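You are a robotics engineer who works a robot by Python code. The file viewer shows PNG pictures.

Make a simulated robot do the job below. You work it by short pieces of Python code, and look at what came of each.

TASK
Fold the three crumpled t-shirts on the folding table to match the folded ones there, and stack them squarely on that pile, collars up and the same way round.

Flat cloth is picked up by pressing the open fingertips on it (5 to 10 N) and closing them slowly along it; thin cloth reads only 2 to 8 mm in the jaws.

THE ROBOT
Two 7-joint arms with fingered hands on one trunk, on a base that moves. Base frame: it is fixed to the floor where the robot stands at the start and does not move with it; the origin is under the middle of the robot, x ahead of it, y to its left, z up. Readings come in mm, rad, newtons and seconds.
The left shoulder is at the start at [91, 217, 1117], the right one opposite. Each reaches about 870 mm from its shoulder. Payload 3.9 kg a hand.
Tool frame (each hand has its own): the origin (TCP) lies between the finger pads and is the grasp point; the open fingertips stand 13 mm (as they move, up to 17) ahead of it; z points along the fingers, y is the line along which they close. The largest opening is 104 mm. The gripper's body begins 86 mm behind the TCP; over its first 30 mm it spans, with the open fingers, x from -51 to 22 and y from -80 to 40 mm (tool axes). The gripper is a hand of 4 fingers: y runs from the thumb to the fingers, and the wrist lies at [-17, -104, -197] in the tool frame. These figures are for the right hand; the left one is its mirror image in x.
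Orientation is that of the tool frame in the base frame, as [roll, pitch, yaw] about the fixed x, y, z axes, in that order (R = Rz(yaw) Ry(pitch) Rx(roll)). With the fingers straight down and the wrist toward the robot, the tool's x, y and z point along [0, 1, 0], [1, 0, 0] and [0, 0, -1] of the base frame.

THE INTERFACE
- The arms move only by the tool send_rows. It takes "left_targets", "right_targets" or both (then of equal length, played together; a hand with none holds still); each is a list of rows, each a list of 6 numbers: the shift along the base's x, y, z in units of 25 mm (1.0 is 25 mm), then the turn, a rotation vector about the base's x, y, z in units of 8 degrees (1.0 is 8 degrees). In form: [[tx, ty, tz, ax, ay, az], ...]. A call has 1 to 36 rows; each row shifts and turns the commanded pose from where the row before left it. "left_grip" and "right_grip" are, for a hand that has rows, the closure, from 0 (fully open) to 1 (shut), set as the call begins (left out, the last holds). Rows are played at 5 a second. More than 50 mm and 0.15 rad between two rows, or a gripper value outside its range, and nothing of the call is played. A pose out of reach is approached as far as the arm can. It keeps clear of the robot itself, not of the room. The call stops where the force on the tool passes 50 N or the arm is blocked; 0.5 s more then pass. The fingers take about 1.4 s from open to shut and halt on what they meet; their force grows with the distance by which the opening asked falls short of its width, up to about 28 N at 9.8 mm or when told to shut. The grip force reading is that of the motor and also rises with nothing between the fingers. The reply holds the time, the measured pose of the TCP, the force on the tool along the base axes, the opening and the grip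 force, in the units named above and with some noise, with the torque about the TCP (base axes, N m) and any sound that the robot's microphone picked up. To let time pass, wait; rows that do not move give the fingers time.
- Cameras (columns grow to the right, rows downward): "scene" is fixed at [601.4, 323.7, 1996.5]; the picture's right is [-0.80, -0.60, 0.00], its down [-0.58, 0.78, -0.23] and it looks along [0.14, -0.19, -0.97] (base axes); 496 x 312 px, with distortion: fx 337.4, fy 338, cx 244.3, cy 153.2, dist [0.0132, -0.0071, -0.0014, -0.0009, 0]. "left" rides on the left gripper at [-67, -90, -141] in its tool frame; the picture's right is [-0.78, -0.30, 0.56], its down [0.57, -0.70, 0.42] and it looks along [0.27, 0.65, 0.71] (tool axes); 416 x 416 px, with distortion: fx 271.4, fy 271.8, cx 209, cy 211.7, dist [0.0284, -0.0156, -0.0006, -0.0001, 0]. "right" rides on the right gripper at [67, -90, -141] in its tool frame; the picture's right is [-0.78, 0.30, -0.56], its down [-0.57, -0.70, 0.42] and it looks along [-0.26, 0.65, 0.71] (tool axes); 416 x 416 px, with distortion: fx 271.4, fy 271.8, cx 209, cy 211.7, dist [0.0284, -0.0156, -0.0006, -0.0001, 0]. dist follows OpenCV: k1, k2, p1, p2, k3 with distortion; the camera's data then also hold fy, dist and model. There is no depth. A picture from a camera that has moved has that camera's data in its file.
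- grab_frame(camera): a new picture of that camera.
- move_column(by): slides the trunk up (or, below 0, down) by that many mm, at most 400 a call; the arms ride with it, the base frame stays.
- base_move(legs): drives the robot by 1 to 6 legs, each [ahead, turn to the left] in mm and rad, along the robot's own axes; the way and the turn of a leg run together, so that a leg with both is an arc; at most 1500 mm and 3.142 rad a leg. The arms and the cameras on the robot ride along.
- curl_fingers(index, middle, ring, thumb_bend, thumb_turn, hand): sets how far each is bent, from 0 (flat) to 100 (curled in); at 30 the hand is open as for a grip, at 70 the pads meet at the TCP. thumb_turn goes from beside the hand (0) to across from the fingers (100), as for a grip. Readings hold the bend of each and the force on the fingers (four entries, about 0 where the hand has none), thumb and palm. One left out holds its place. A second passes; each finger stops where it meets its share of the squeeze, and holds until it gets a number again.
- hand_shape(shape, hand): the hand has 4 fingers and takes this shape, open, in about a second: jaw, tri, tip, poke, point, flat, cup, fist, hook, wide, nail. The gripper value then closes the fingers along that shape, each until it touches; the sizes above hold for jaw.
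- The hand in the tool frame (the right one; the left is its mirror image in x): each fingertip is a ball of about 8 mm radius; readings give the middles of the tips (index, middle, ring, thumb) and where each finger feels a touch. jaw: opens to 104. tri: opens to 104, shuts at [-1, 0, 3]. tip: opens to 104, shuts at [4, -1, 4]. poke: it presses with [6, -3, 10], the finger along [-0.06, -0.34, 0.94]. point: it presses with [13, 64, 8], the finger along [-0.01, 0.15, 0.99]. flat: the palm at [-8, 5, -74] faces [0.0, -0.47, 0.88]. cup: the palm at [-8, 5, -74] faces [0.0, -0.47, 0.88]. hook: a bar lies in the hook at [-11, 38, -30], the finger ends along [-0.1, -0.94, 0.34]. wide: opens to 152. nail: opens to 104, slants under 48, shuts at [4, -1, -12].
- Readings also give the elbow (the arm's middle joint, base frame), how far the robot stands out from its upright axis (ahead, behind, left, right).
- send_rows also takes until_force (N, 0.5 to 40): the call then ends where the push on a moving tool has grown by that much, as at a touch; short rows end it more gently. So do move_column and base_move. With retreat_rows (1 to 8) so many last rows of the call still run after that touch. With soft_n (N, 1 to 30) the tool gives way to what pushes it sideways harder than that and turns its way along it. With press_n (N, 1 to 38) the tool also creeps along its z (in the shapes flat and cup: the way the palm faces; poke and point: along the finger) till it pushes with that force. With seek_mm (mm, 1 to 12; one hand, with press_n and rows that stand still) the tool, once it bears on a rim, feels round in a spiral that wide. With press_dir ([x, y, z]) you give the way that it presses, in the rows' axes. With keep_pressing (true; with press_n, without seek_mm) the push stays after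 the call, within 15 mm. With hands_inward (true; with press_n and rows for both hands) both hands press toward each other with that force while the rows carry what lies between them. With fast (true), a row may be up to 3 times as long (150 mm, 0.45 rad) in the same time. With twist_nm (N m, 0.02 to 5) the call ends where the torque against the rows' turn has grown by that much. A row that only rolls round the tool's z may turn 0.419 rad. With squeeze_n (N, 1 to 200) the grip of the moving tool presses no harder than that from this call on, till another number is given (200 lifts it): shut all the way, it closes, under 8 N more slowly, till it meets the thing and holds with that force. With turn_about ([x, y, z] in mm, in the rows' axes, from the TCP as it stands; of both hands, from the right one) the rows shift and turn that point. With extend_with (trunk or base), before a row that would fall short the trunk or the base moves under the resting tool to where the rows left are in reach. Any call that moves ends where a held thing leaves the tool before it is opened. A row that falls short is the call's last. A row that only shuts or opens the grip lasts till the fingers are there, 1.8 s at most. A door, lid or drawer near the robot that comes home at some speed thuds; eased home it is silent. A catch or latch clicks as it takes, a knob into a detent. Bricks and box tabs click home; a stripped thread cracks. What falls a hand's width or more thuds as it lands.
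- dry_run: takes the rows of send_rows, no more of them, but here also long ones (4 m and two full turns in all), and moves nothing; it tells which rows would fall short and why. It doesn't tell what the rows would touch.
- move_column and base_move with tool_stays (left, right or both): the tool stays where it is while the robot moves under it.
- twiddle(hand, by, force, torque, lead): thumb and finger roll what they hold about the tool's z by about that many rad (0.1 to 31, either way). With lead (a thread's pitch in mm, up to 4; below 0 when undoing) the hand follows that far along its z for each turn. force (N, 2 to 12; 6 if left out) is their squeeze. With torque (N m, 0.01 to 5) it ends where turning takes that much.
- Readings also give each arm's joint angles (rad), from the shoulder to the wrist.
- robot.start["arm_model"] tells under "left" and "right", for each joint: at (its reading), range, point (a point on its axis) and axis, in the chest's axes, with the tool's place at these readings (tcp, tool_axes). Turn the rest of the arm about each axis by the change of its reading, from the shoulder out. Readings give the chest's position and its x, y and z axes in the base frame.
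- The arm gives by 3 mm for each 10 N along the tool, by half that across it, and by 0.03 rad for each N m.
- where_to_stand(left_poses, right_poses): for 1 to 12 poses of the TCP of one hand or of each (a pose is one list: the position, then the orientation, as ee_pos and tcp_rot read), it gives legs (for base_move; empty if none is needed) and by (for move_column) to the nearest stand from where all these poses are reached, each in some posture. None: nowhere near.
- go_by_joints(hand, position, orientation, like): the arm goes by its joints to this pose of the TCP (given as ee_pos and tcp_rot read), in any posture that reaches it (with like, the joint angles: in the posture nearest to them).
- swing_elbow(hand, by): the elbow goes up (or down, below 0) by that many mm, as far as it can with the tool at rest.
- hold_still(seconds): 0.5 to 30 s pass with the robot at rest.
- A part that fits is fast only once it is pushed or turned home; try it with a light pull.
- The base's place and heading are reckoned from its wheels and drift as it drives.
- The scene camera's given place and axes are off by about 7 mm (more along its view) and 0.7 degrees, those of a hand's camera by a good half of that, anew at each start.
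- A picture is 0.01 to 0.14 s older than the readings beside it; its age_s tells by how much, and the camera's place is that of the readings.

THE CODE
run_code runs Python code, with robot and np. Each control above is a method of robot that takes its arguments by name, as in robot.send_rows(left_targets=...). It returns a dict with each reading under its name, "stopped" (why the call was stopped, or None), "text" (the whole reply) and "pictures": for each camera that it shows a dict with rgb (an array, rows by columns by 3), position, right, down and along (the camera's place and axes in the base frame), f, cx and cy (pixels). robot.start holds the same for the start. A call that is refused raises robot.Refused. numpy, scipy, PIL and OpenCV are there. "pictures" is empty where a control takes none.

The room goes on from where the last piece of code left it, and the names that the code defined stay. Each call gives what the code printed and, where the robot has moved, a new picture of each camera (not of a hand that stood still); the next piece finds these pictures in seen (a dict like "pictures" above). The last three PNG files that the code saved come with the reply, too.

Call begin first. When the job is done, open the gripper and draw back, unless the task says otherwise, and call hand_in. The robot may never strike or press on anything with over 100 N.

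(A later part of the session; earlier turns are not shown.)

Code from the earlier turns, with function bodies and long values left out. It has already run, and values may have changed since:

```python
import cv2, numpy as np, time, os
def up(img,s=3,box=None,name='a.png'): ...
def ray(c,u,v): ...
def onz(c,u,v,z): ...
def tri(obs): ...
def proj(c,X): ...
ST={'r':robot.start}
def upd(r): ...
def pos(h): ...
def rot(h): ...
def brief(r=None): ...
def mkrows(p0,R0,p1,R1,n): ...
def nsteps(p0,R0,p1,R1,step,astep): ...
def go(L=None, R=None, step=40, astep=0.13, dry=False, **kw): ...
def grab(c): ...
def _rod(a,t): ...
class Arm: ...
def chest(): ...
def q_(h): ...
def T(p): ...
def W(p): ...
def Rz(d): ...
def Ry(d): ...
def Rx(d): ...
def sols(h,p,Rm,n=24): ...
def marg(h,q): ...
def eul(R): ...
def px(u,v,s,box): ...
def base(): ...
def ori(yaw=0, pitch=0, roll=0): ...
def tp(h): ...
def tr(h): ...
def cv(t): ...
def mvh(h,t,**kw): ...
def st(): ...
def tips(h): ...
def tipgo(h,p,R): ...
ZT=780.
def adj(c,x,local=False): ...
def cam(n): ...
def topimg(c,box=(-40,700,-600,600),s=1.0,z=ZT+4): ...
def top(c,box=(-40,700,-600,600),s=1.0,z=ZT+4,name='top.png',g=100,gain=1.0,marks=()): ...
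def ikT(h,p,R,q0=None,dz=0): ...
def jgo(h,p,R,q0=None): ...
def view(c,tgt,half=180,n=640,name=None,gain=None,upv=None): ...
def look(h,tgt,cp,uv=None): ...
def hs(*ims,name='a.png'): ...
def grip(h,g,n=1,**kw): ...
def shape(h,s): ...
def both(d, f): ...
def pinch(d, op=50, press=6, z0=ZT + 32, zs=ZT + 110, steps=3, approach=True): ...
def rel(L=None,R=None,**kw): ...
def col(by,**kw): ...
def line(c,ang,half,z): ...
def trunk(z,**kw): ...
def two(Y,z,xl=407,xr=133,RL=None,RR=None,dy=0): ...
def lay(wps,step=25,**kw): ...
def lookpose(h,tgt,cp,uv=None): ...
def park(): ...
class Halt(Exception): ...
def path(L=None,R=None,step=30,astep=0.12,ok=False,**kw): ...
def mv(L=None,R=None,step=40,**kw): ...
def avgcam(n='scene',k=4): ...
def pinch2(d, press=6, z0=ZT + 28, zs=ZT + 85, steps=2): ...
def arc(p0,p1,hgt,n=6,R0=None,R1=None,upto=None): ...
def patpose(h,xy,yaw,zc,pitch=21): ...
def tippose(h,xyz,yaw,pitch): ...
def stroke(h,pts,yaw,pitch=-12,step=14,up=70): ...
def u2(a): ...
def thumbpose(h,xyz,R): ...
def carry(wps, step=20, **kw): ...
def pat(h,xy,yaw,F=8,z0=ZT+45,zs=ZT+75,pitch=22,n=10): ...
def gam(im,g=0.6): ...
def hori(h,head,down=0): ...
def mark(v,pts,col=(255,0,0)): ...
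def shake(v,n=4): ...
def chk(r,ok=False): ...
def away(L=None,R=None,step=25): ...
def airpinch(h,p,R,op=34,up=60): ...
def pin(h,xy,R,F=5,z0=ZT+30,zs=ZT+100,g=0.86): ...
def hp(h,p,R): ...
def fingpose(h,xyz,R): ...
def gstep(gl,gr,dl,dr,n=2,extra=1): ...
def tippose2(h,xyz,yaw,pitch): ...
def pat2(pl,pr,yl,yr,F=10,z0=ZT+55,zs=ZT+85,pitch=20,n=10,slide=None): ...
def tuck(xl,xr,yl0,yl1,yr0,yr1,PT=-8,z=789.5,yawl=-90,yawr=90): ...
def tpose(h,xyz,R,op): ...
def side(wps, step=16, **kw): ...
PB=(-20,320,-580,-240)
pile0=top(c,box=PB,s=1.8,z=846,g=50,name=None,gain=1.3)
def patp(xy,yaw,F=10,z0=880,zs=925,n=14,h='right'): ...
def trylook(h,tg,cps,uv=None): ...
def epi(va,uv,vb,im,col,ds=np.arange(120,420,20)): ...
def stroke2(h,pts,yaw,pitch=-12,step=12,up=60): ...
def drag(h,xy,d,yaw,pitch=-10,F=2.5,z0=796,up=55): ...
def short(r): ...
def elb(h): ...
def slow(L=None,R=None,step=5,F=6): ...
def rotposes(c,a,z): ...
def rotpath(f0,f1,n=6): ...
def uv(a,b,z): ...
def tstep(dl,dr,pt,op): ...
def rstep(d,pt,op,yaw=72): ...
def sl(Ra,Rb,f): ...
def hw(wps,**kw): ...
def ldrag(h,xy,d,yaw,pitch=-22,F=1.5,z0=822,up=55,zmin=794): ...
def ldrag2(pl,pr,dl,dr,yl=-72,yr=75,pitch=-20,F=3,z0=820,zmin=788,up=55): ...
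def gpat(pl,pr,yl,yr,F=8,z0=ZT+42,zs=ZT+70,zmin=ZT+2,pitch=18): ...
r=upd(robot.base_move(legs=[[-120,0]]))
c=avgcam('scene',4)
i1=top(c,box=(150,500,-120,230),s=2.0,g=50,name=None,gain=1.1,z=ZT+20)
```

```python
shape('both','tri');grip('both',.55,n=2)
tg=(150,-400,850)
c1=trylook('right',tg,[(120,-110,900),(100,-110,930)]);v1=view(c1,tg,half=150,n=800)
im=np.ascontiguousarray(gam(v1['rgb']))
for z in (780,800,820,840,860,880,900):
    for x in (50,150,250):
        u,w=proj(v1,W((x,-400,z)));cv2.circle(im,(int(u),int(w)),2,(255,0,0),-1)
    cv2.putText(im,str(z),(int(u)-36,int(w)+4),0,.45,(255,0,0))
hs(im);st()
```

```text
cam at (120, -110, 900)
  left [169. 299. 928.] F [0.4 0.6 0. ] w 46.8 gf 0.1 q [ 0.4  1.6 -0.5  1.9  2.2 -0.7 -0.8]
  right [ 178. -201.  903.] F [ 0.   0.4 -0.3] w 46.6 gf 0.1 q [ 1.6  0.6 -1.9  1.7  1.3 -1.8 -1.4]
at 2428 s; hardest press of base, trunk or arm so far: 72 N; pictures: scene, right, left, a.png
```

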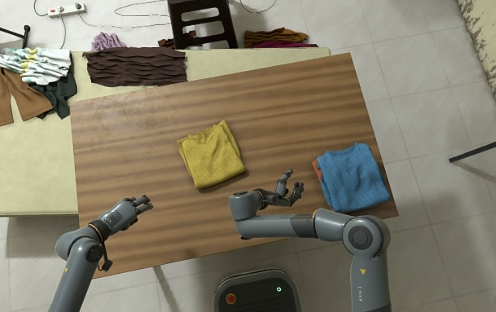

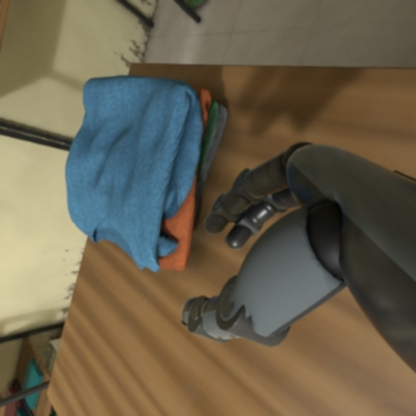

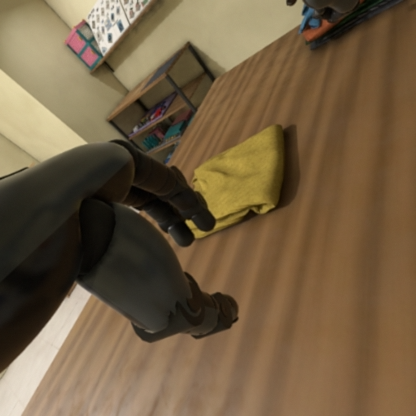

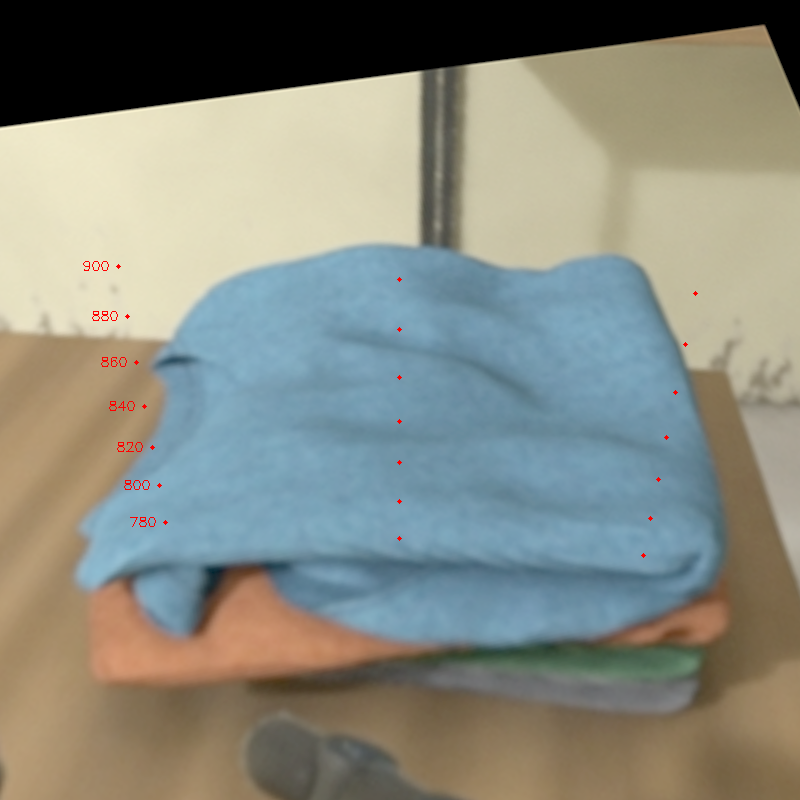

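```python
c=avgcam('scene',5);vs=view(c,tg,half=150,n=800);hs(gam(vs['rgb']))
```

```text
at 2428 s; hardest press of base, trunk or arm so far: 72 N; pictures: a.png
```

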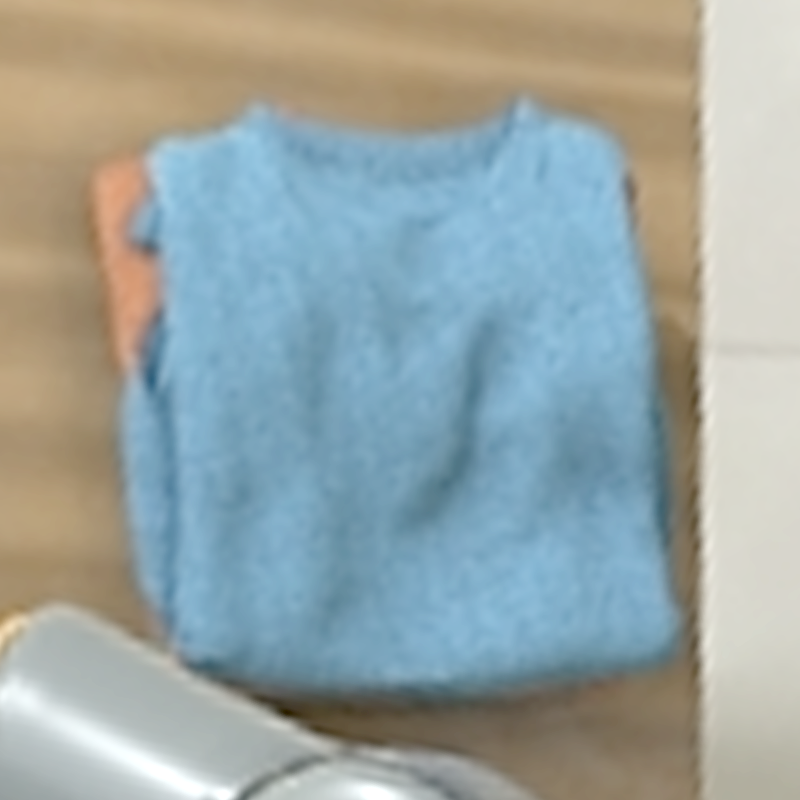

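```python
for n,a,b in (('nearL',(708,548),(178,650)),('nearR',(635,262),(678,640)),('shL',(78,578),(152,142)),('colL',(80,528),(257,102)),('colR',(155,358),(526,97)),('orangeSh',(97,678),(92,172)),('hemL',(185,632),(135,238))):
    p,e=tri([(v1,*a),(vs,*b)]);print(n,T(p).round(),np.round(e,1))
```

```text
nearL [  55. -310.  868.] [0.2 0.2]
nearR [  57. -507.  861.] [3.7 3.7]
shL [ 242. -308.  839.] [2.1 2.1]
colL [ 265. -355.  815.] [1.7 1.7]
colR [ 272. -463.  822.] [2.5 2.5]
orangeSh [ 235. -291.  813.] [1.8 1.8]
hemL [ 209. -305.  821.] [1.3 1.3]
at 2428 s; hardest press of base, trunk or arm so far: 72 N; pictures: none, as the robot has not moved
```

```python
mv(R=([180,-130,980],None))
U=u2(11);V=u2(101);f0=np.array([240.,39.5])
def uv(a,b,z): return np.r_[f0+a*U+b*V,z]
RLe=ori(11-26,38);RRe=ori(11+10,38)
jgo('right',(190,-60,930),RRe);jgo('left',(170,120,930),RLe)
trunk(1120,tool_stays='both')
grip('both',1-50/104,n=2)
mv(L=thumbpose('left',uv(-30,64,800),RLe),R=thumbpose('right',uv(-30,-64,800),RRe),step=15)
print(elb('left').round(),elb('right').round())
for h in ('left','right'):
    r=slow(**{h[0].upper():[0,0,-14]},step=2,F=2.5);print(h,tips(h)[[0,1,3]].round().tolist(),r[h+'_ft_force'])
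rel(L=[0,0,-1],R=[0,0,-1])
rel(L=np.r_[40*U,0],R=np.r_[40*U,0],step=6);st()
hs(gam(view(cam('left'),uv(12,55,800),half=70,n=650)['rgb'],.6),gam(view(cam('right'),uv(12,-55,800),half=70,n=650)['rgb'],.6))
```

```text
[ 153.  387. -226.] [ 192. -324. -246.]
  ! stopped in row 7 (left hand): the force on the tool changed by as much as was asked; the commanded pose now lies on the row's line, as far along as the tool got
left [[247.0, 76.0, 831.0], [253.0, 96.0, 830.0], [200.0, 98.0, 790.0]] [1.1, -0.1, 0.2]
  ! stopped in row 6 (right hand): the force on the tool changed by as much as was asked; the commanded pose now lies on the row's line, as far along as the tool got
right [[267.0, -0.0, 830.0], [275.0, -20.0, 830.0], [222.0, -29.0, 791.0]] [0.4, -0.1, 1.4]
  left [262.  98. 814.] F [-0.7 -1.7  1.7] w 50.1 gf 0.1 q [ 0.3  0.6 -0.7  1.7 -0.5 -0.5  1.2]
  right [285. -12. 814.] F [-2.2 -1.1  3.8] w 49.9 gf 0.1 q [ 0.4  0.4 -0.8  1.5 -0.4 -0.5  1. ]
at 2447 s; hardest press of base, trunk or arm so far: 72 N; pictures: scene, right, left, a.png
```

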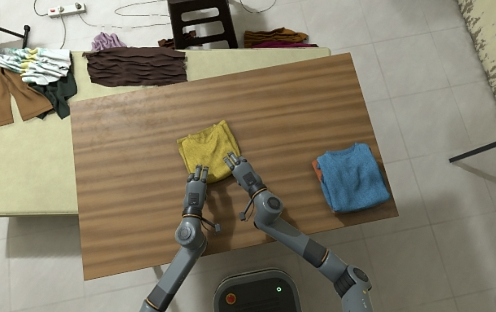

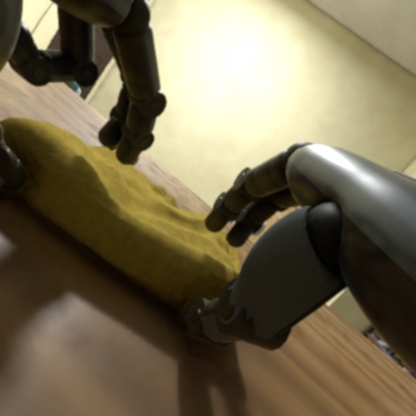

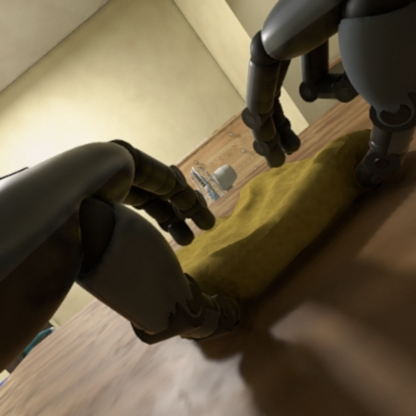

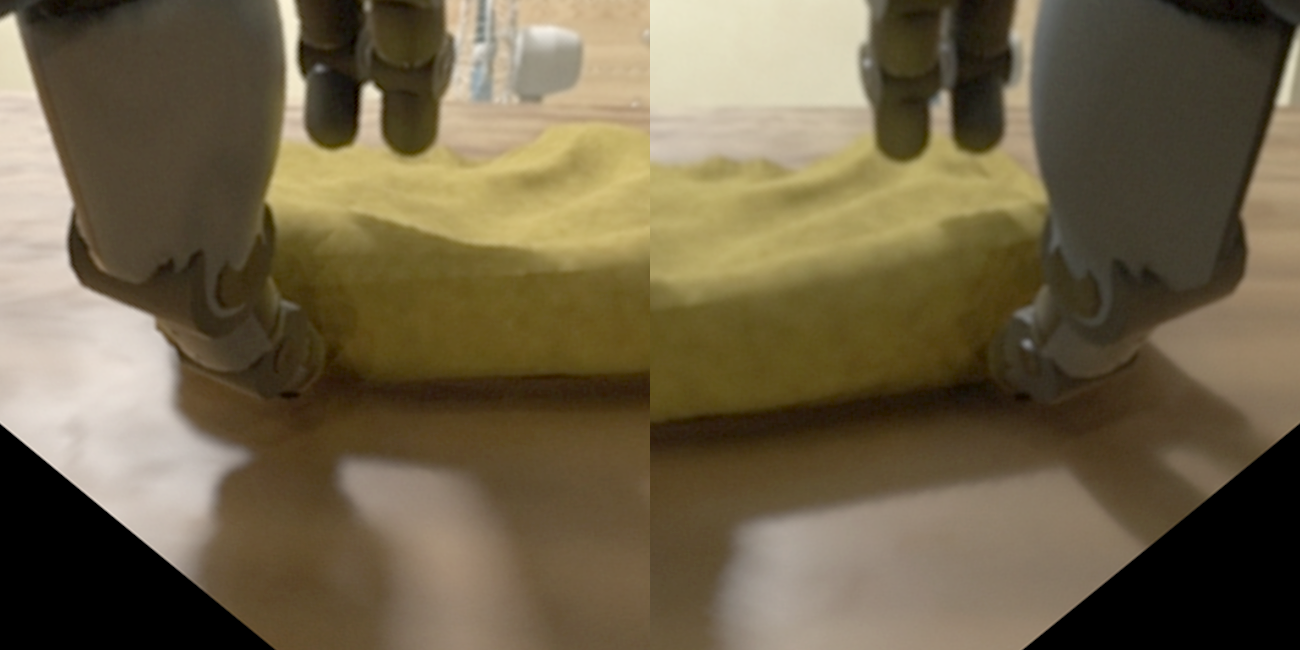

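```python
tl=tips('left')[3].copy();trr=tips('right')[3].copy();tl[2]=789.5;trr[2]=789.5
YL,YR=-15,21
def tstep(a,pt,op,dz=0):
    dl=np.r_[a*u2(YL+10),dz];dr=np.r_[a*u2(YR-5),dz]
    mv(L=tpose('left',tl+dl,ori(YL,pt),op),R=tpose('right',trr+dr,ori(YR,pt),op),step=3,astep=.04,left_grip=1-op/104,right_grip=1-op/104,squeeze_n=14)
    r=grip('both',1-op/104,n=1)
    print(r['left_width'],r['right_width'],r['left_ft_force'],r['right_ft_force'],tips('left')[[0,3]].round().tolist(),tips('right')[[0,3]].round().tolist())
tstep(0,36,38);tstep(0,32,27);tstep(4,30,17);tstep(10,32,8);tstep(14,33,0,1);grip('both',1,n=3);st()
slow(L=np.r_[6*U,42],R=np.r_[6*U,42],step=4)
st();hs(gam(cam('left')['rgb'],.6),gam(cam('right')['rgb'],.6))
```

```text
38.1 36.6 [0.5, -1.7, 4.1] [1.3, 0.5, 3.1] [[280.0, 84.0, 821.0], [240.0, 104.0, 791.0]] [[299.0, 3.0, 819.0], [263.0, -22.0, 790.0]]
18.2 22.2 [-0.1, 1.3, 0.3] [0.5, 0.2, -0.2] [[267.0, 88.0, 808.0], [239.0, 104.0, 790.0]] [[287.0, -2.0, 807.0], [262.0, -20.0, 790.0]]
17.6 12.6 [-1.8, 0.2, 0.5] [0.3, 0.8, 0.9] [[266.0, 90.0, 805.0], [241.0, 104.0, 791.0]] [[287.0, -2.0, 804.0], [267.0, -18.0, 792.0]]
11.4 8.5 [0.2, -0.4, 1.6] [-0.2, 0.1, 2.4] [[266.0, 89.0, 803.0], [249.0, 102.0, 795.0]] [[284.0, -2.0, 801.0], [268.0, -17.0, 791.0]]
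8.4 6.3 [-0.8, -0.5, 1.5] [0.2, 1.5, 1.7] [[266.0, 90.0, 802.0], [250.0, 103.0, 792.0]] [[285.0, -4.0, 801.0], [271.0, -17.0, 792.0]]
  left [256. 101. 799.] F [-0.2 -1.8  2.2] w 8.4 gf 14.2 q [ 0.3  0.7 -0.8  1.7 -0.4 -0.6  1.2]
  right [278. -15. 799.] F [-1.5  1.2  1.9] w 6.3 gf 14.2 q [ 0.5  0.4 -0.8  1.5 -0.3 -0.6  1. ]
  left [263. 103. 841.] F [-0.4 -0.5 -0.5] w 8.4 gf 13.7 q [ 0.4  0.8 -0.8  1.8 -0.2 -0.7  1.2]
  right [286. -14. 838.] F [-0.7  1.9 -0.2] w 6.2 gf 14.3 q [ 0.5  0.5 -0.8  1.6 -0.2 -0.6  1. ]
at 2459 s; hardest press of base, trunk or arm so far: 72 N; pictures: scene, right, left, a.png
```

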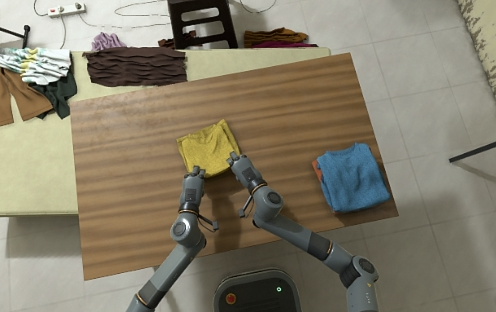

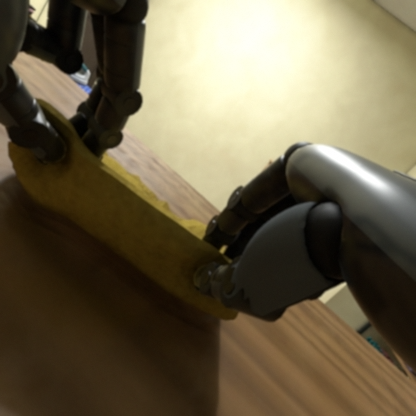

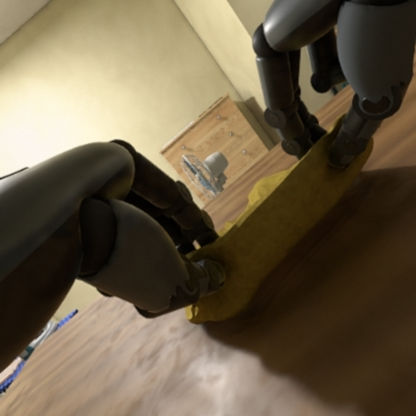

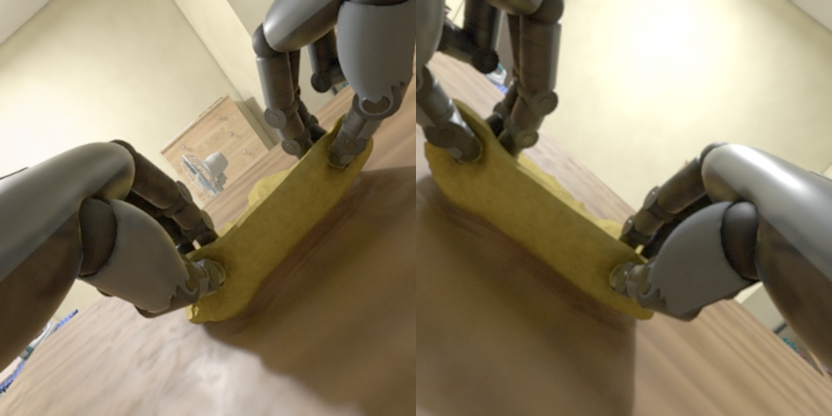

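```python
pl,pr=tp('left'),tp('right');hd=Rz(-11).apply((pl-pr)/2);hd[2]=0;hd*=0.985;cc=(pl+pr)/2;print(hd,cc)
def cw(wps,**kw):
    Lw=[];Rw=[]
    for cx,cy,z,pt,a in wps:
        c=np.array([cx,cy,z],float);M=Rz(a)
        Lw.append((c+M.apply(hd),ori(YL-11+a,pt)));Rw.append((c-M.apply(hd),ori(YR-11+a,pt)))
    return path(L=Lw,R=Rw,**kw)
P_=lambda du:(cc[0]+du*U[0],cc[1]+du*U[1])
up=[(*P_(25),890,32,11),(*P_(65),940,30,11),(*P_(105),985,28,11),(*P_(115),1010,26,8),(385,40,1015,26,0)]
cw(up,step=20,dry=True);cw(up,step=8);upd(robot.hold_still(seconds=.8));st()
ia=gam(cam('left')['rgb'],.6);ib=gam(cam('right')['rgb'],.6)
dn=[(380,40,990,28,0),(362,40,962,30,0),(305,40,912,32,0),(248,40,860,33,0),(210,40,820,34,0),(200,40,806,34,0)]
cw(dn,step=9);st();hs(ia,ib)
c=avgcam('scene',4);top(c,box=(120,470,-135,215),s=2.0,g=50,name='top2.png',gain=1.1,z=ZT+15);
```

```text
[-0.27779671 59.08138846  0.        ] [274.47315351  44.38964106 839.35      ]
15 ['every row is in reach']
  left [ 385.   98. 1014.] F [ 0.3 -0.2 -0.2] w 8.1 gf 14.6 q [ 1.1  0.9 -0.9  1.5  0.8 -0.7  0.5]
  right [ 385.  -20. 1015.] F [-0.2  1.1 -0.2] w 5.6 gf 14.0 q [ 1.1  0.5 -0.8  1.4  0.3 -1.   0.9]
  left [200.  98. 806.] F [ 0.3 -0.3  0. ] w 8.1 gf 14.2 q [ 0.1  0.7 -0.7  1.9 -0.2 -0.5  0.9]
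  right [200. -18. 808.] F [-0.1 -0.2 -0.1] w 5.6 gf 14.2 q [ 0.4  0.5 -1.   1.8 -0.5 -0.9  1.3]
at 2474 s; hardest press of base, trunk or arm so far: 72 N; pictures: scene, right, left, a.png, top2.png
```

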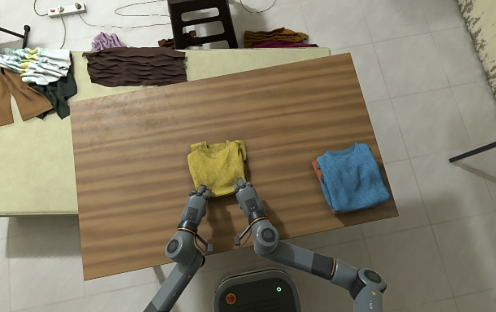

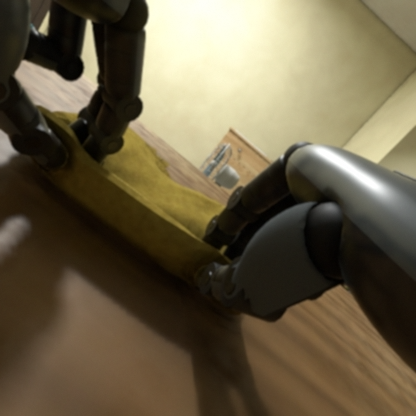

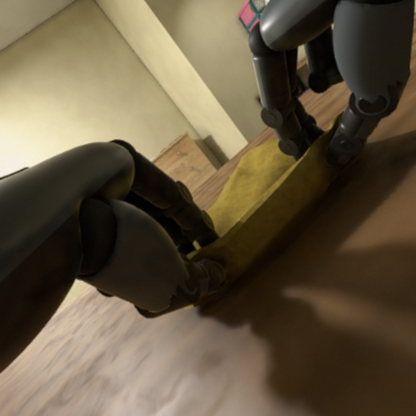

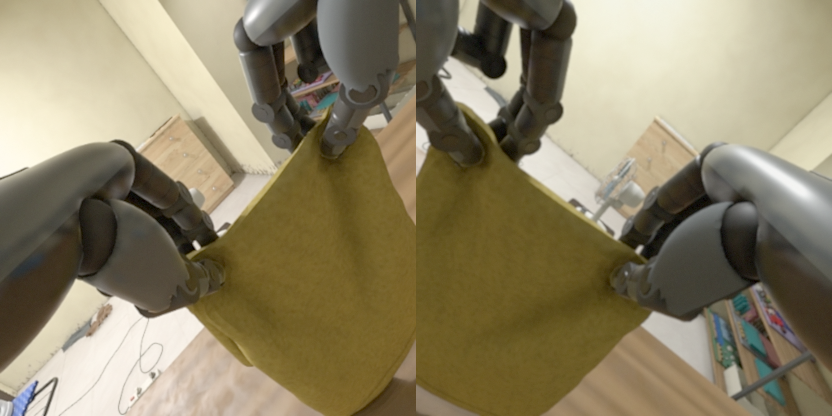

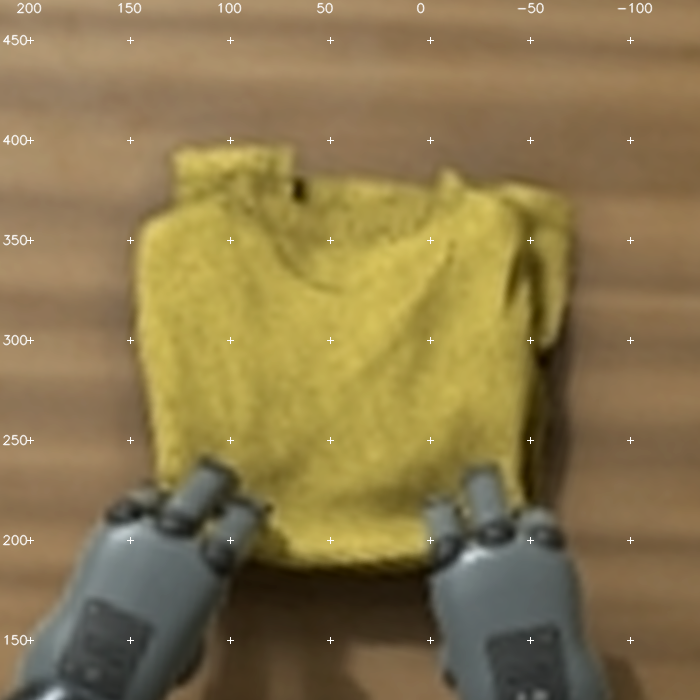

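```python
up=[(215,40,835,34,0),(255,40,890,32,0),(305,40,945,30,0),(340,40,995,28,0),(335,30,1040,28,0)]
cw(up,step=9)
trunk(1230,tool_stays='both')
tr_=[(310,-60,1110,28,0),(255,-300,1112,30,0),(246,-408,1105,30,0)]
dn=[(244,-408,1056,30,0),(226,-408,1032,31,0),(169,-408,990,32,0),(112,-408,944,33,0),(74,-408,906,34,0),(64,-408,892,34,0)]
r=cw(tr_+dn,step=40,dry=True);print(r['text'][:300]);st()
```

```text
23 ['every row is in reach']
every row is in reach
left fingertips at the last pose, as now bent (base frame): [[385.0, 41.0, 898.0], [402.0, 50.0, 897.0], [401.0, 104.0, 945.0], [385.0, 61.0, 888.0]]
right fingertips at the last pose, as now bent (base frame): [[323.0, -32.0, 896.0], [312.0, -48.0, 897.0], [259.0, -37.0, 945.0
  left [ 336.   89. 1038.] F [-0.2 -0.6 -1. ] w 8.0 gf 14.0 q [ 0.8  0.9 -0.8  1.7  0.5 -0.6  0.7]
  right [ 336.  -32. 1038.] F [-0.   0.6 -0.3] w 5.6 gf 13.7 q [ 0.8  0.5 -0.9  1.6  0.1 -1.   1. ]
at 2484 s; hardest press of base, trunk or arm so far: 72 N; pictures: scene, right, left
```

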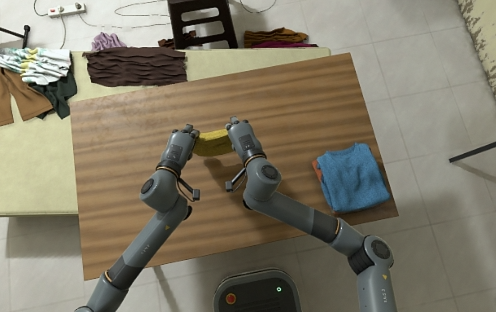

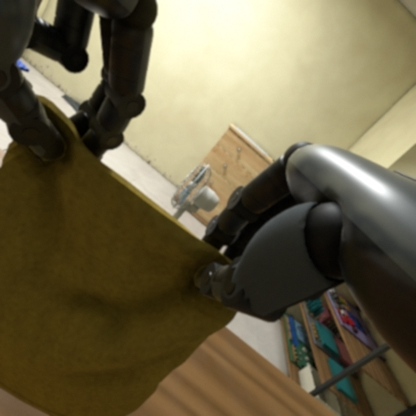

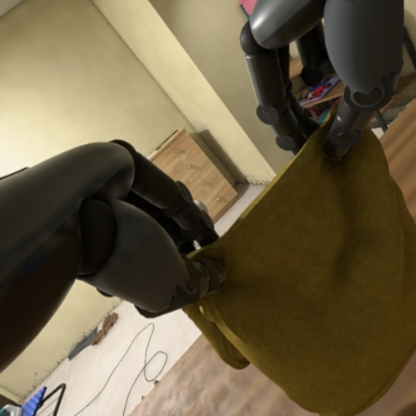

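```python
cw(tr_,step=14);upd(robot.hold_still(seconds=1.2));st()
cw(dn,step=8);st();print(elb('left').round(),elb('right').round())
c=avgcam('scene',4);i2=top(c,box=PB,s=1.8,z=890,g=50,name=None,gain=1.2);hs(pile0,i2)
```

```text
left [ 244. -347. 1106.] F [ 0.3 -0.4 -1. ] w 8.0 gf 14.3 q [ 1.5 -0.1 -1.3  0.9  0.3 -0.9  1.4]
  right [ 247. -466. 1105.] F [-0.6  0.7 -0.9] w 5.6 gf 13.8 q [ 0.1  1.6 -0.2  1.8  1.4 -0.3  0.2]
  left [  64. -348.  893.] F [ 0.8 -0.4 -0.7] w 8.0 gf 13.5 q [ 1.2 -0.2 -1.8  1.1 -0.1 -1.2  2. ]
  right [  65. -468.  893.] F [-0.6 -0.  -0.1] w 5.6 gf 14.1 q [-0.7  1.2  0.1  2.   0.9  0.1  0.2]
[ 307.   83. -120.] [ -39. -483.  -78.]
at 2502 s; hardest press of base, trunk or arm so far: 72 N; pictures: scene, right, left, a.png
```

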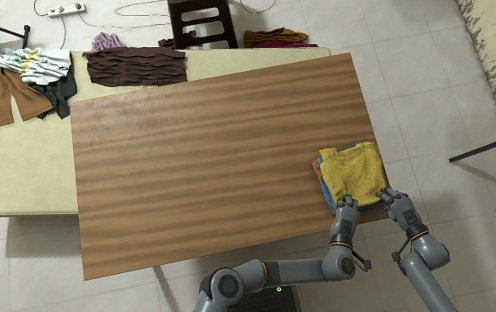

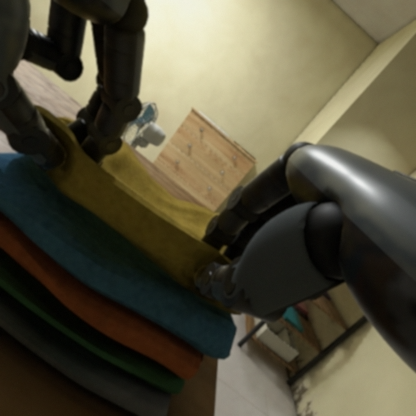

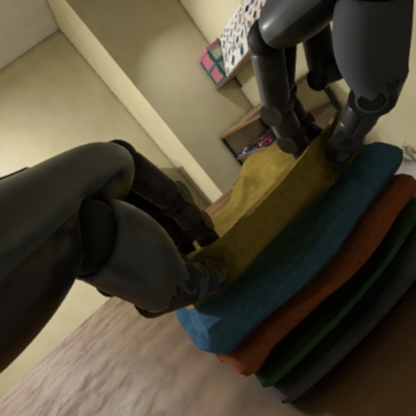

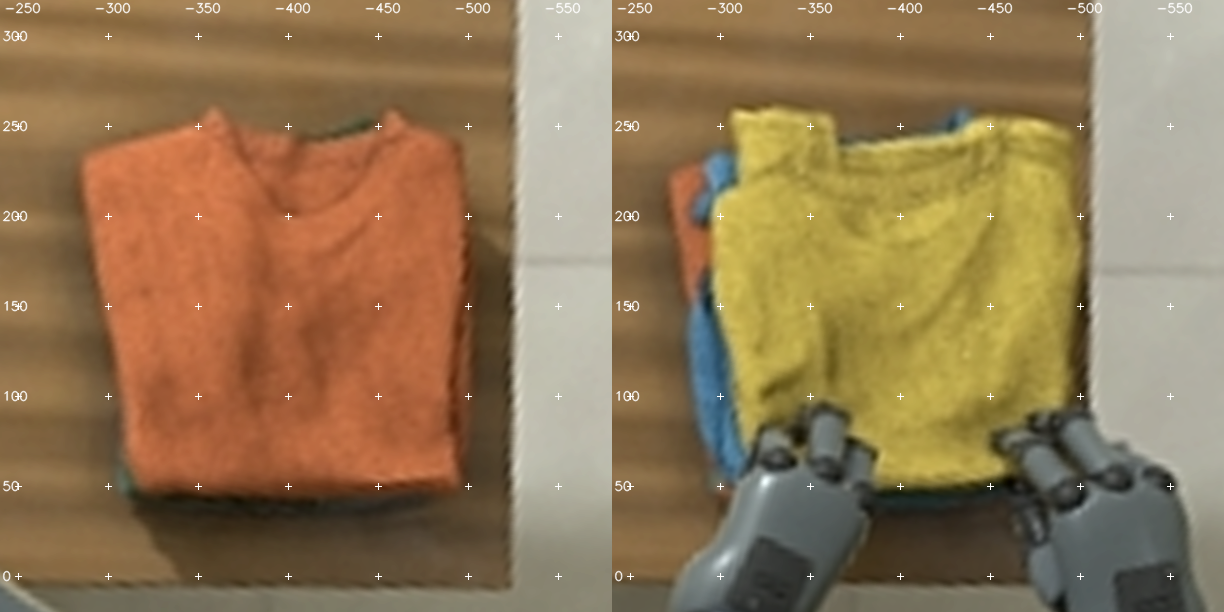

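```python
slow(L=[-6,0,-3],R=[-6,0,-3],step=2)
grip('both',.82,n=2);grip('both',.7,n=3)
slow(L=[-36,10,10],R=[-36,-6,10],step=4)
slow(L=[-8,0,40],R=[-8,0,40],step=6)
hs(gam(cam('left')['rgb'],.6),gam(cam('right')['rgb'],.6));st()
c=avgcam('scene',4);i2=top(c,box=PB,s=1.8,z=890,g=50,name=None,gain=1.2);hs(pile0,i2,name='b.png')
```

```text
left [  15. -339.  939.] F [-0.2  0.1  0. ] w 31.4 gf 0.1 q [ 1.2 -0.2 -1.7  1.4 -0.1 -1.4  1.8]
  right [  14. -472.  942.] F [ 0.1  0.1 -0.3] w 29.8 gf 0.0 q [-1.1  1.2  0.3  2.1  0.8  0.2  0.3]
at 2510 s; hardest press of base, trunk or arm so far: 72 N; pictures: scene, right, left, a.png, b.png
```

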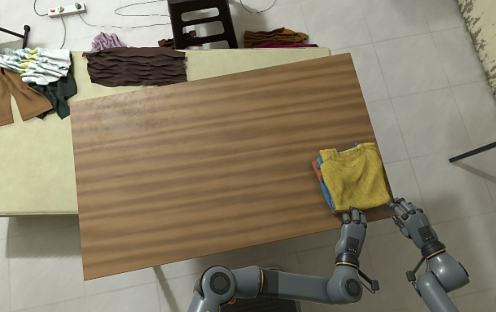

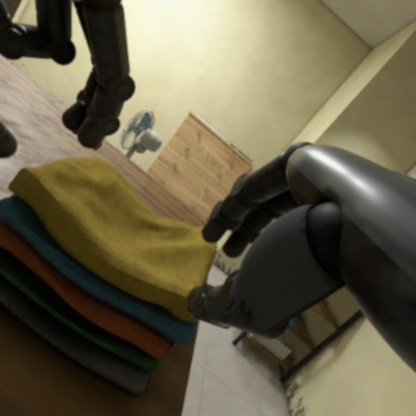

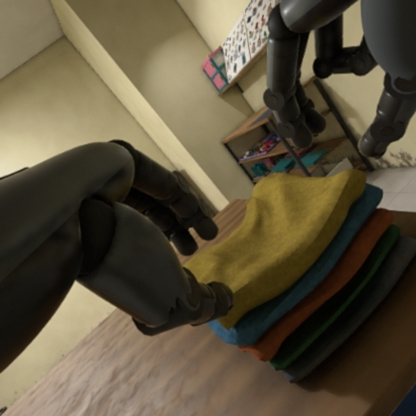

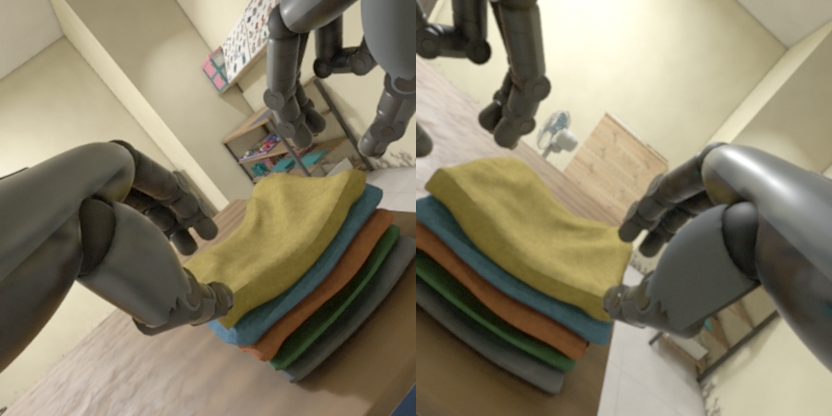

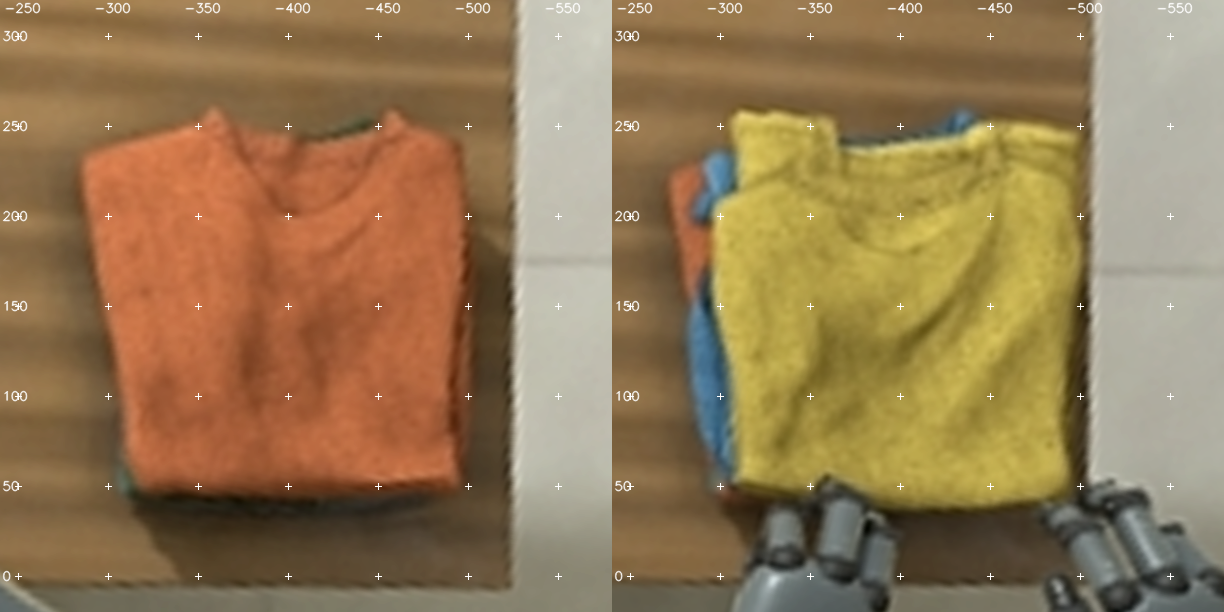

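```python
st()
away(L=[30,0,90],R=[30,0,100],step=15)
mv(L=([130,-100,1030],ori(-45,20)))
jgo('left',(150,50,1000),ori(-60,10))
jgo('right',(120,-520,1080),ori(15,15))
tg=(150,-405,860)
c1=trylook('left',tg,[(170,-100,950),(130,-90,960)]);v1=view(c1,tg,half=160,n=750)
c=avgcam('scene',5);vs=view(c,tg,half=160,n=750);hs(gam(v1['rgb']),gam(vs['rgb']));st()
```

```text
left [  15. -339.  939.] F [-0.2  0.1  0. ] w 31.4 gf 0.1 q [ 1.2 -0.2 -1.7  1.4 -0.1 -1.4  1.8]
  right [  14. -472.  942.] F [ 0.1  0.1 -0.3] w 29.8 gf 0.0 q [-1.1  1.2  0.3  2.1  0.8  0.2  0.3]
cam at (170, -100, 950)
  left [ 112. -209.  897.] F [ 0.5 -0.7 -1.2] w 31.4 gf 0.1 q [ 0.7  0.2 -0.8  1.3  1.4 -1.   1.1]
  right [ 121. -520. 1079.] F [-0.1  0.4 -0.7] w 29.9 gf 0.1 q [-0.1  1.1  0.5  1.9  1.4 -1.2 -0.3]
at 2521 s; hardest press of base, trunk or arm so far: 72 N; pictures: scene, right, left, a.png
```

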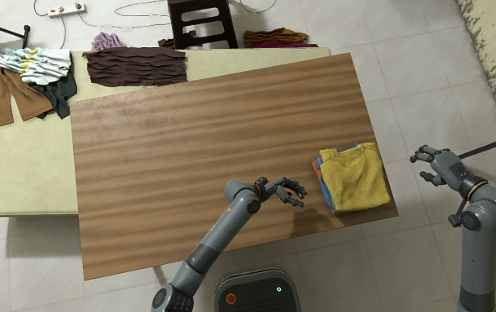

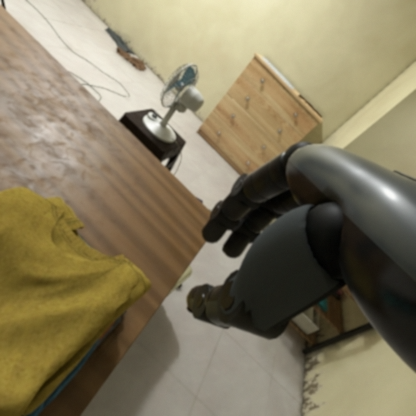

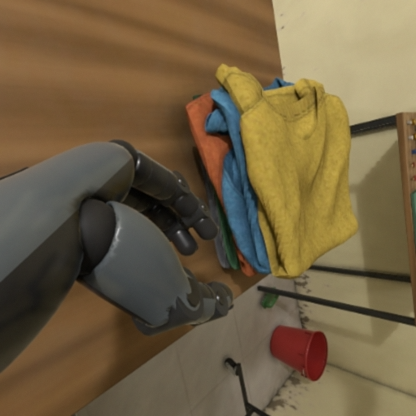

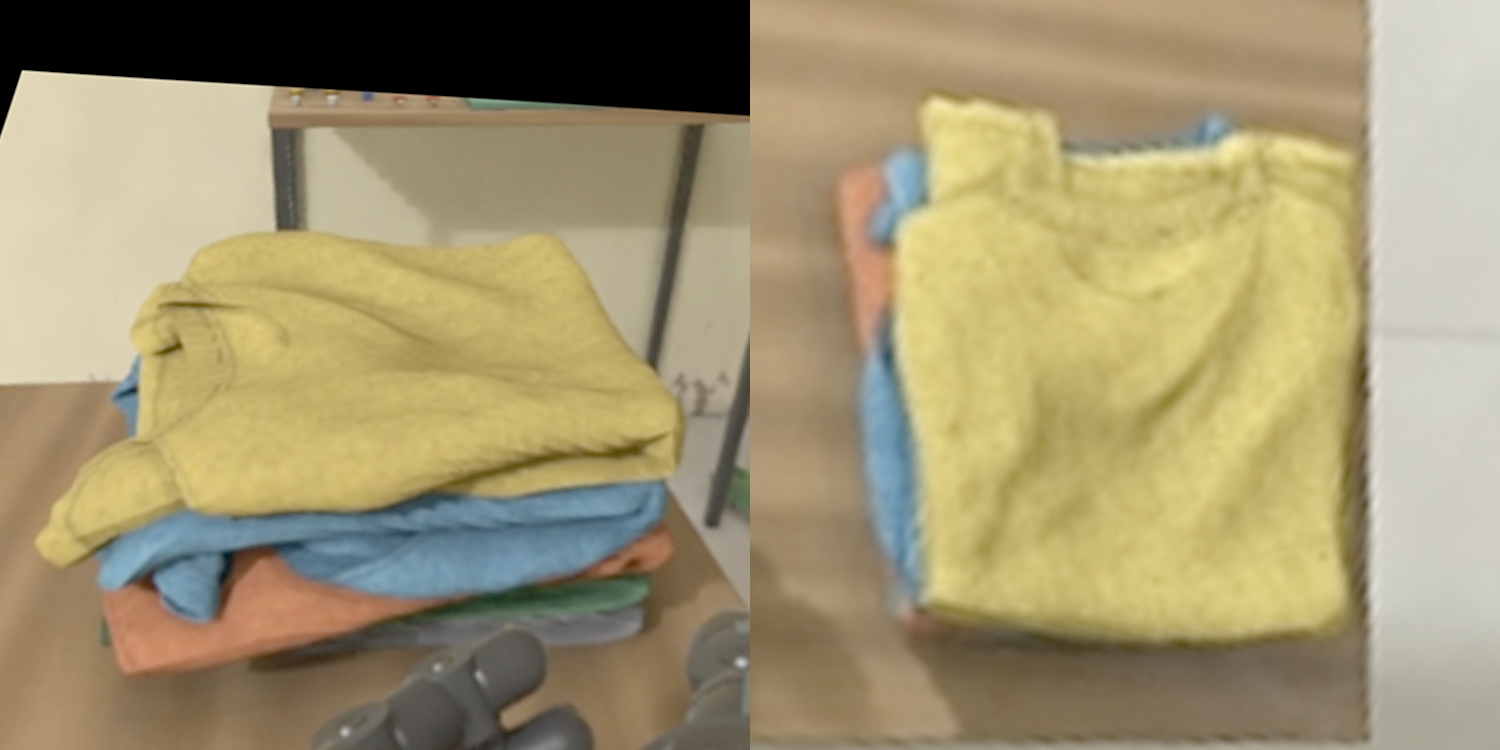

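```python
for n,a,b in (('frontShL',(192,510),(150,228)),('hemL',(45,555),(180,100)),('foldL',(675,440),(178,605)),('foldR',(548,238),(595,628)),('colR',(160,290),(505,168))):
    p,e=tri([(v1,*a),(vs,*b)]);print(n,T(p).round(),np.round(e,1))
mv(L=([90,-150,1000],ori(-45,15)))
shape('both','flat')
PL,PR,YLp,YRp=(165,-348),(175,-460),-35,6
mv(L=patpose('left',PL,YLp,965,15),R=patpose('right',PR,YRp,965,15),step=25)
mv(L=patpose('left',PL,YLp,915,15),R=patpose('right',PR,YRp,920,15),step=12)
print(elb('left').round(),elb('right').round())
for h in ('left','right'):
    r=slow(**{h[0].upper():[0,0,-46]},step=2,F=1.8);print(h,tips(h)[:,2].round(),r[h+'_ft_force'])
r=upd(robot.hold_still(seconds=.6));print(r['left_ft_force'],r['right_ft_force']);st()
```

```text
frontShL [ 210. -303.  871.] [3.4 3.4]
hemL [ 268. -324.  839.] [0.8 0.8]
foldL [  54. -316.  879.] [3.7 3.7]
foldR [  47. -498.  885.] [5.4 5.4]
colR [ 242. -457.  880.] [3.4 3.4]
[ 323.  129. -137.] [  10. -411. -211.]
left [873. 875. 878. 889.] [0.4, -0.2, 0.0]
right [882. 880. 883. 895.] [0.5, 0.0, -0.4]
[0.4, -0.2, -0.1] [0.4, -0.1, -0.2]
  left [  98. -315.  830.] F [ 0.4  0.1 -0.1] w 0.0 gf 0.1 q [ 1.2 -0.1 -1.7  1.1  0.2 -0.8  1.6]
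  right [ 102. -459.  835.] F [ 0.4  0.2 -0.2] w 0.3 gf 0.1 q [-0.3  0.7  0.2  1.9  0.8 -0.7 -0.2]
at 2542 s; hardest press of base, trunk or arm so far: 72 N; pictures: scene, right, left
```

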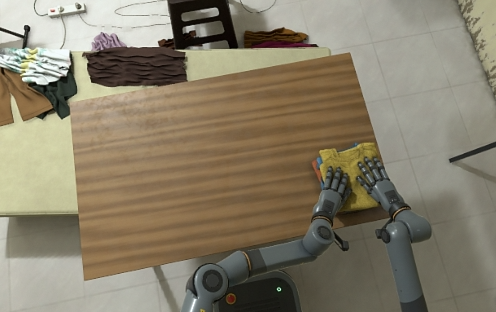

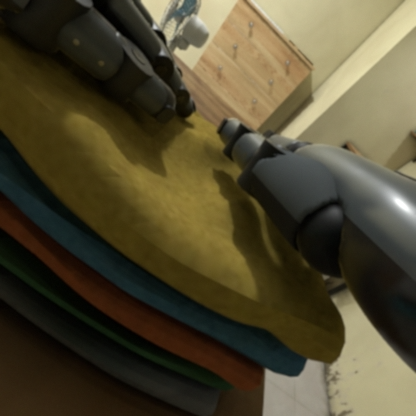

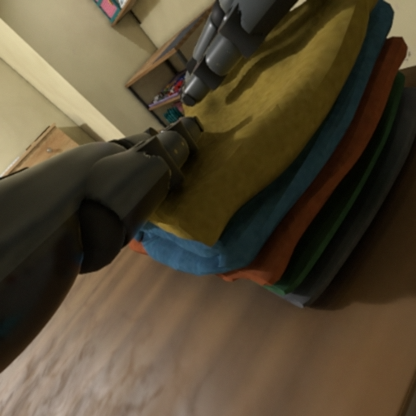

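```python
r=slow(L=[0,0,-11],R=[0,0,-13],step=2,F=2.5);r=upd(robot.hold_still(seconds=.6));print(r['left_ft_force'],r['right_ft_force'],tips('left')[:3,2].round(),tips('right')[:3,2].round())
r=slow(L=[32,0,-4],R=[20,0,-2],step=3,F=5);print(r['left_ft_force'],r['right_ft_force'])
slow(L=[0,0,55],R=[0,0,55],step=6)
mv(L=([60,-130,960],ori(-50,15)),R=([20,-540,1020],ori(8,20)),step=25)
c=avgcam('scene',5);vs=view(c,tg,half=160,n=750);v1=view(cam('left'),tg,half=160,n=750);hs(gam(v1['rgb']),gam(vs['rgb']));st()
```

```text
[0.3, 0.0, 1.2] [0.0, 0.8, 0.8] [866. 863. 867.] [868. 866. 868.]
[-0.8, 0.9, 1.3] [-0.6, 0.6, 0.6]
  left [  62. -130.  960.] F [ 0.9  0.  -0.7] w 96.1 gf 0.0 q [ 1.3  0.8 -1.7  2.1  0.2 -0.8  1.4]
  right [  19. -540. 1021.] F [-0.5  0.4  0. ] w 0.3 gf 0.0 q [-0.5  0.8  0.8  2.1  1.4 -1.  -0.4]
at 2553 s; hardest press of base, trunk or arm so far: 72 N; pictures: scene, right, left, a.png
```

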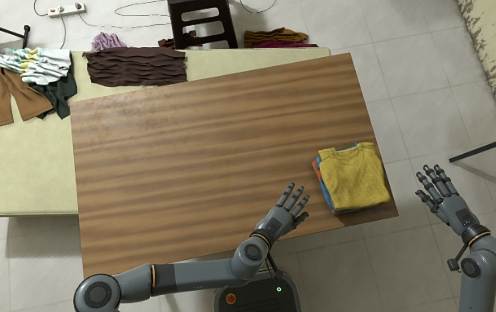

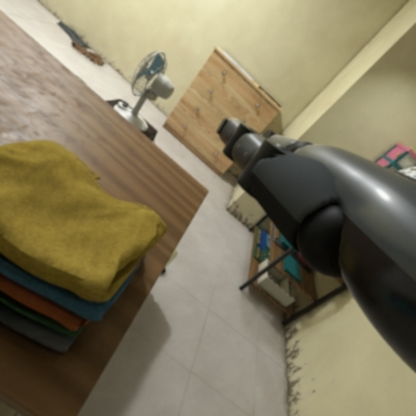

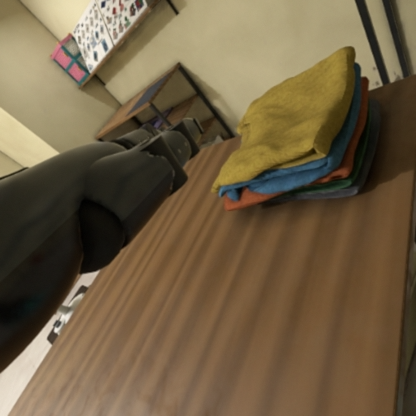

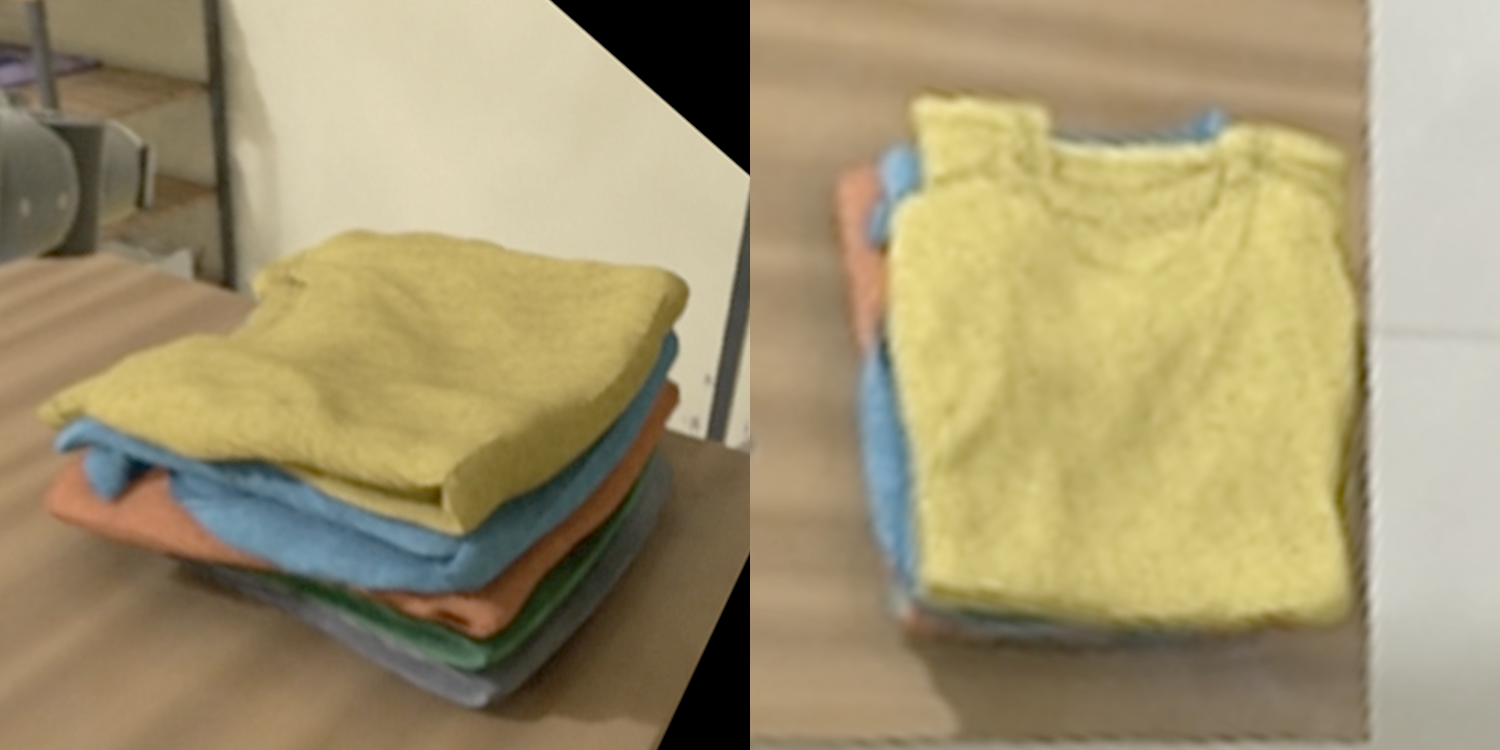

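```python
PL,PR=(165,-345),(172,-460)
mv(L=patpose('left',PL,YLp,950,15),R=patpose('right',PR,YRp,960,15),step=25)
mv(L=patpose('left',PL,YLp,890,15),R=patpose('right',PR,YRp,895,15),step=12)
r=slow(L=[0,0,-33],R=[0,0,-33],step=2,F=3);r=upd(robot.hold_still(seconds=.6));print(r['left_ft_force'],r['right_ft_force'],tips('left')[:3,2].round(),tips('right')[:3,2].round())
r=slow(L=[30,0,-4],R=[16,0,-2],step=3,F=5);print(r['left_ft_force'],r['right_ft_force'])
r=slow(L=[0,0,-22],R=[0,0,-24],step=2,F=6);print(r['left_ft_force'],r['right_ft_force'],tips('left')[:3,2].round(),tips('right')[:3,2].round())
slow(L=[0,0,70],R=[0,0,70],step=6,F=15)
gpat((105,-350),(105,-460),YLp,YRp,F=7,z0=895,zs=925,zmin=835,pitch=18)
mv(L=([60,-130,960],ori(-50,15)),R=([20,-540,1020],ori(8,20)),step=25)
c=avgcam('scene',5);vs=view(c,tg,half=160,n=750);v1=view(cam('left'),tg,half=160,n=750);hs(gam(v1['rgb']),gam(vs['rgb']));st()
```

```text
[0.8, 0.7, 1.3] [0.1, 0.0, 0.9] [864. 863. 864.] [871. 869. 871.]
[-0.2, -0.4, 2.2] [-0.6, 0.2, 0.3]
  ! stopped in row 11 (left hand): the force on the tool changed by as much as was asked; the commanded pose now lies on the row's line, as far along as the tool got
[-0.8, -0.2, 7.0] [0.8, -0.7, 2.8] [853. 849. 851.] [854. 852. 855.]
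left [854. 852. 853.] [1.5, -1.5, 4.2] [ 329.  125. -123.]
right [851. 851. 852.] [-0.9, -0.7, 5.8] [ -65. -396. -194.]
  left [  58. -130.  960.] F [-0.5  0.1 -1.2] w 96.1 gf 0.1 q [ 1.3  0.8 -1.7  2.1  0.2 -0.8  1.4]
  right [  19. -542. 1020.] F [ 0.7  0.8 -0.2] w 0.1 gf 0.2 q [-0.6  0.9  0.8  2.1  1.5 -0.9 -0.4]
at 2591 s; hardest press of base, trunk or arm so far: 72 N; pictures: scene, left, a.png
```

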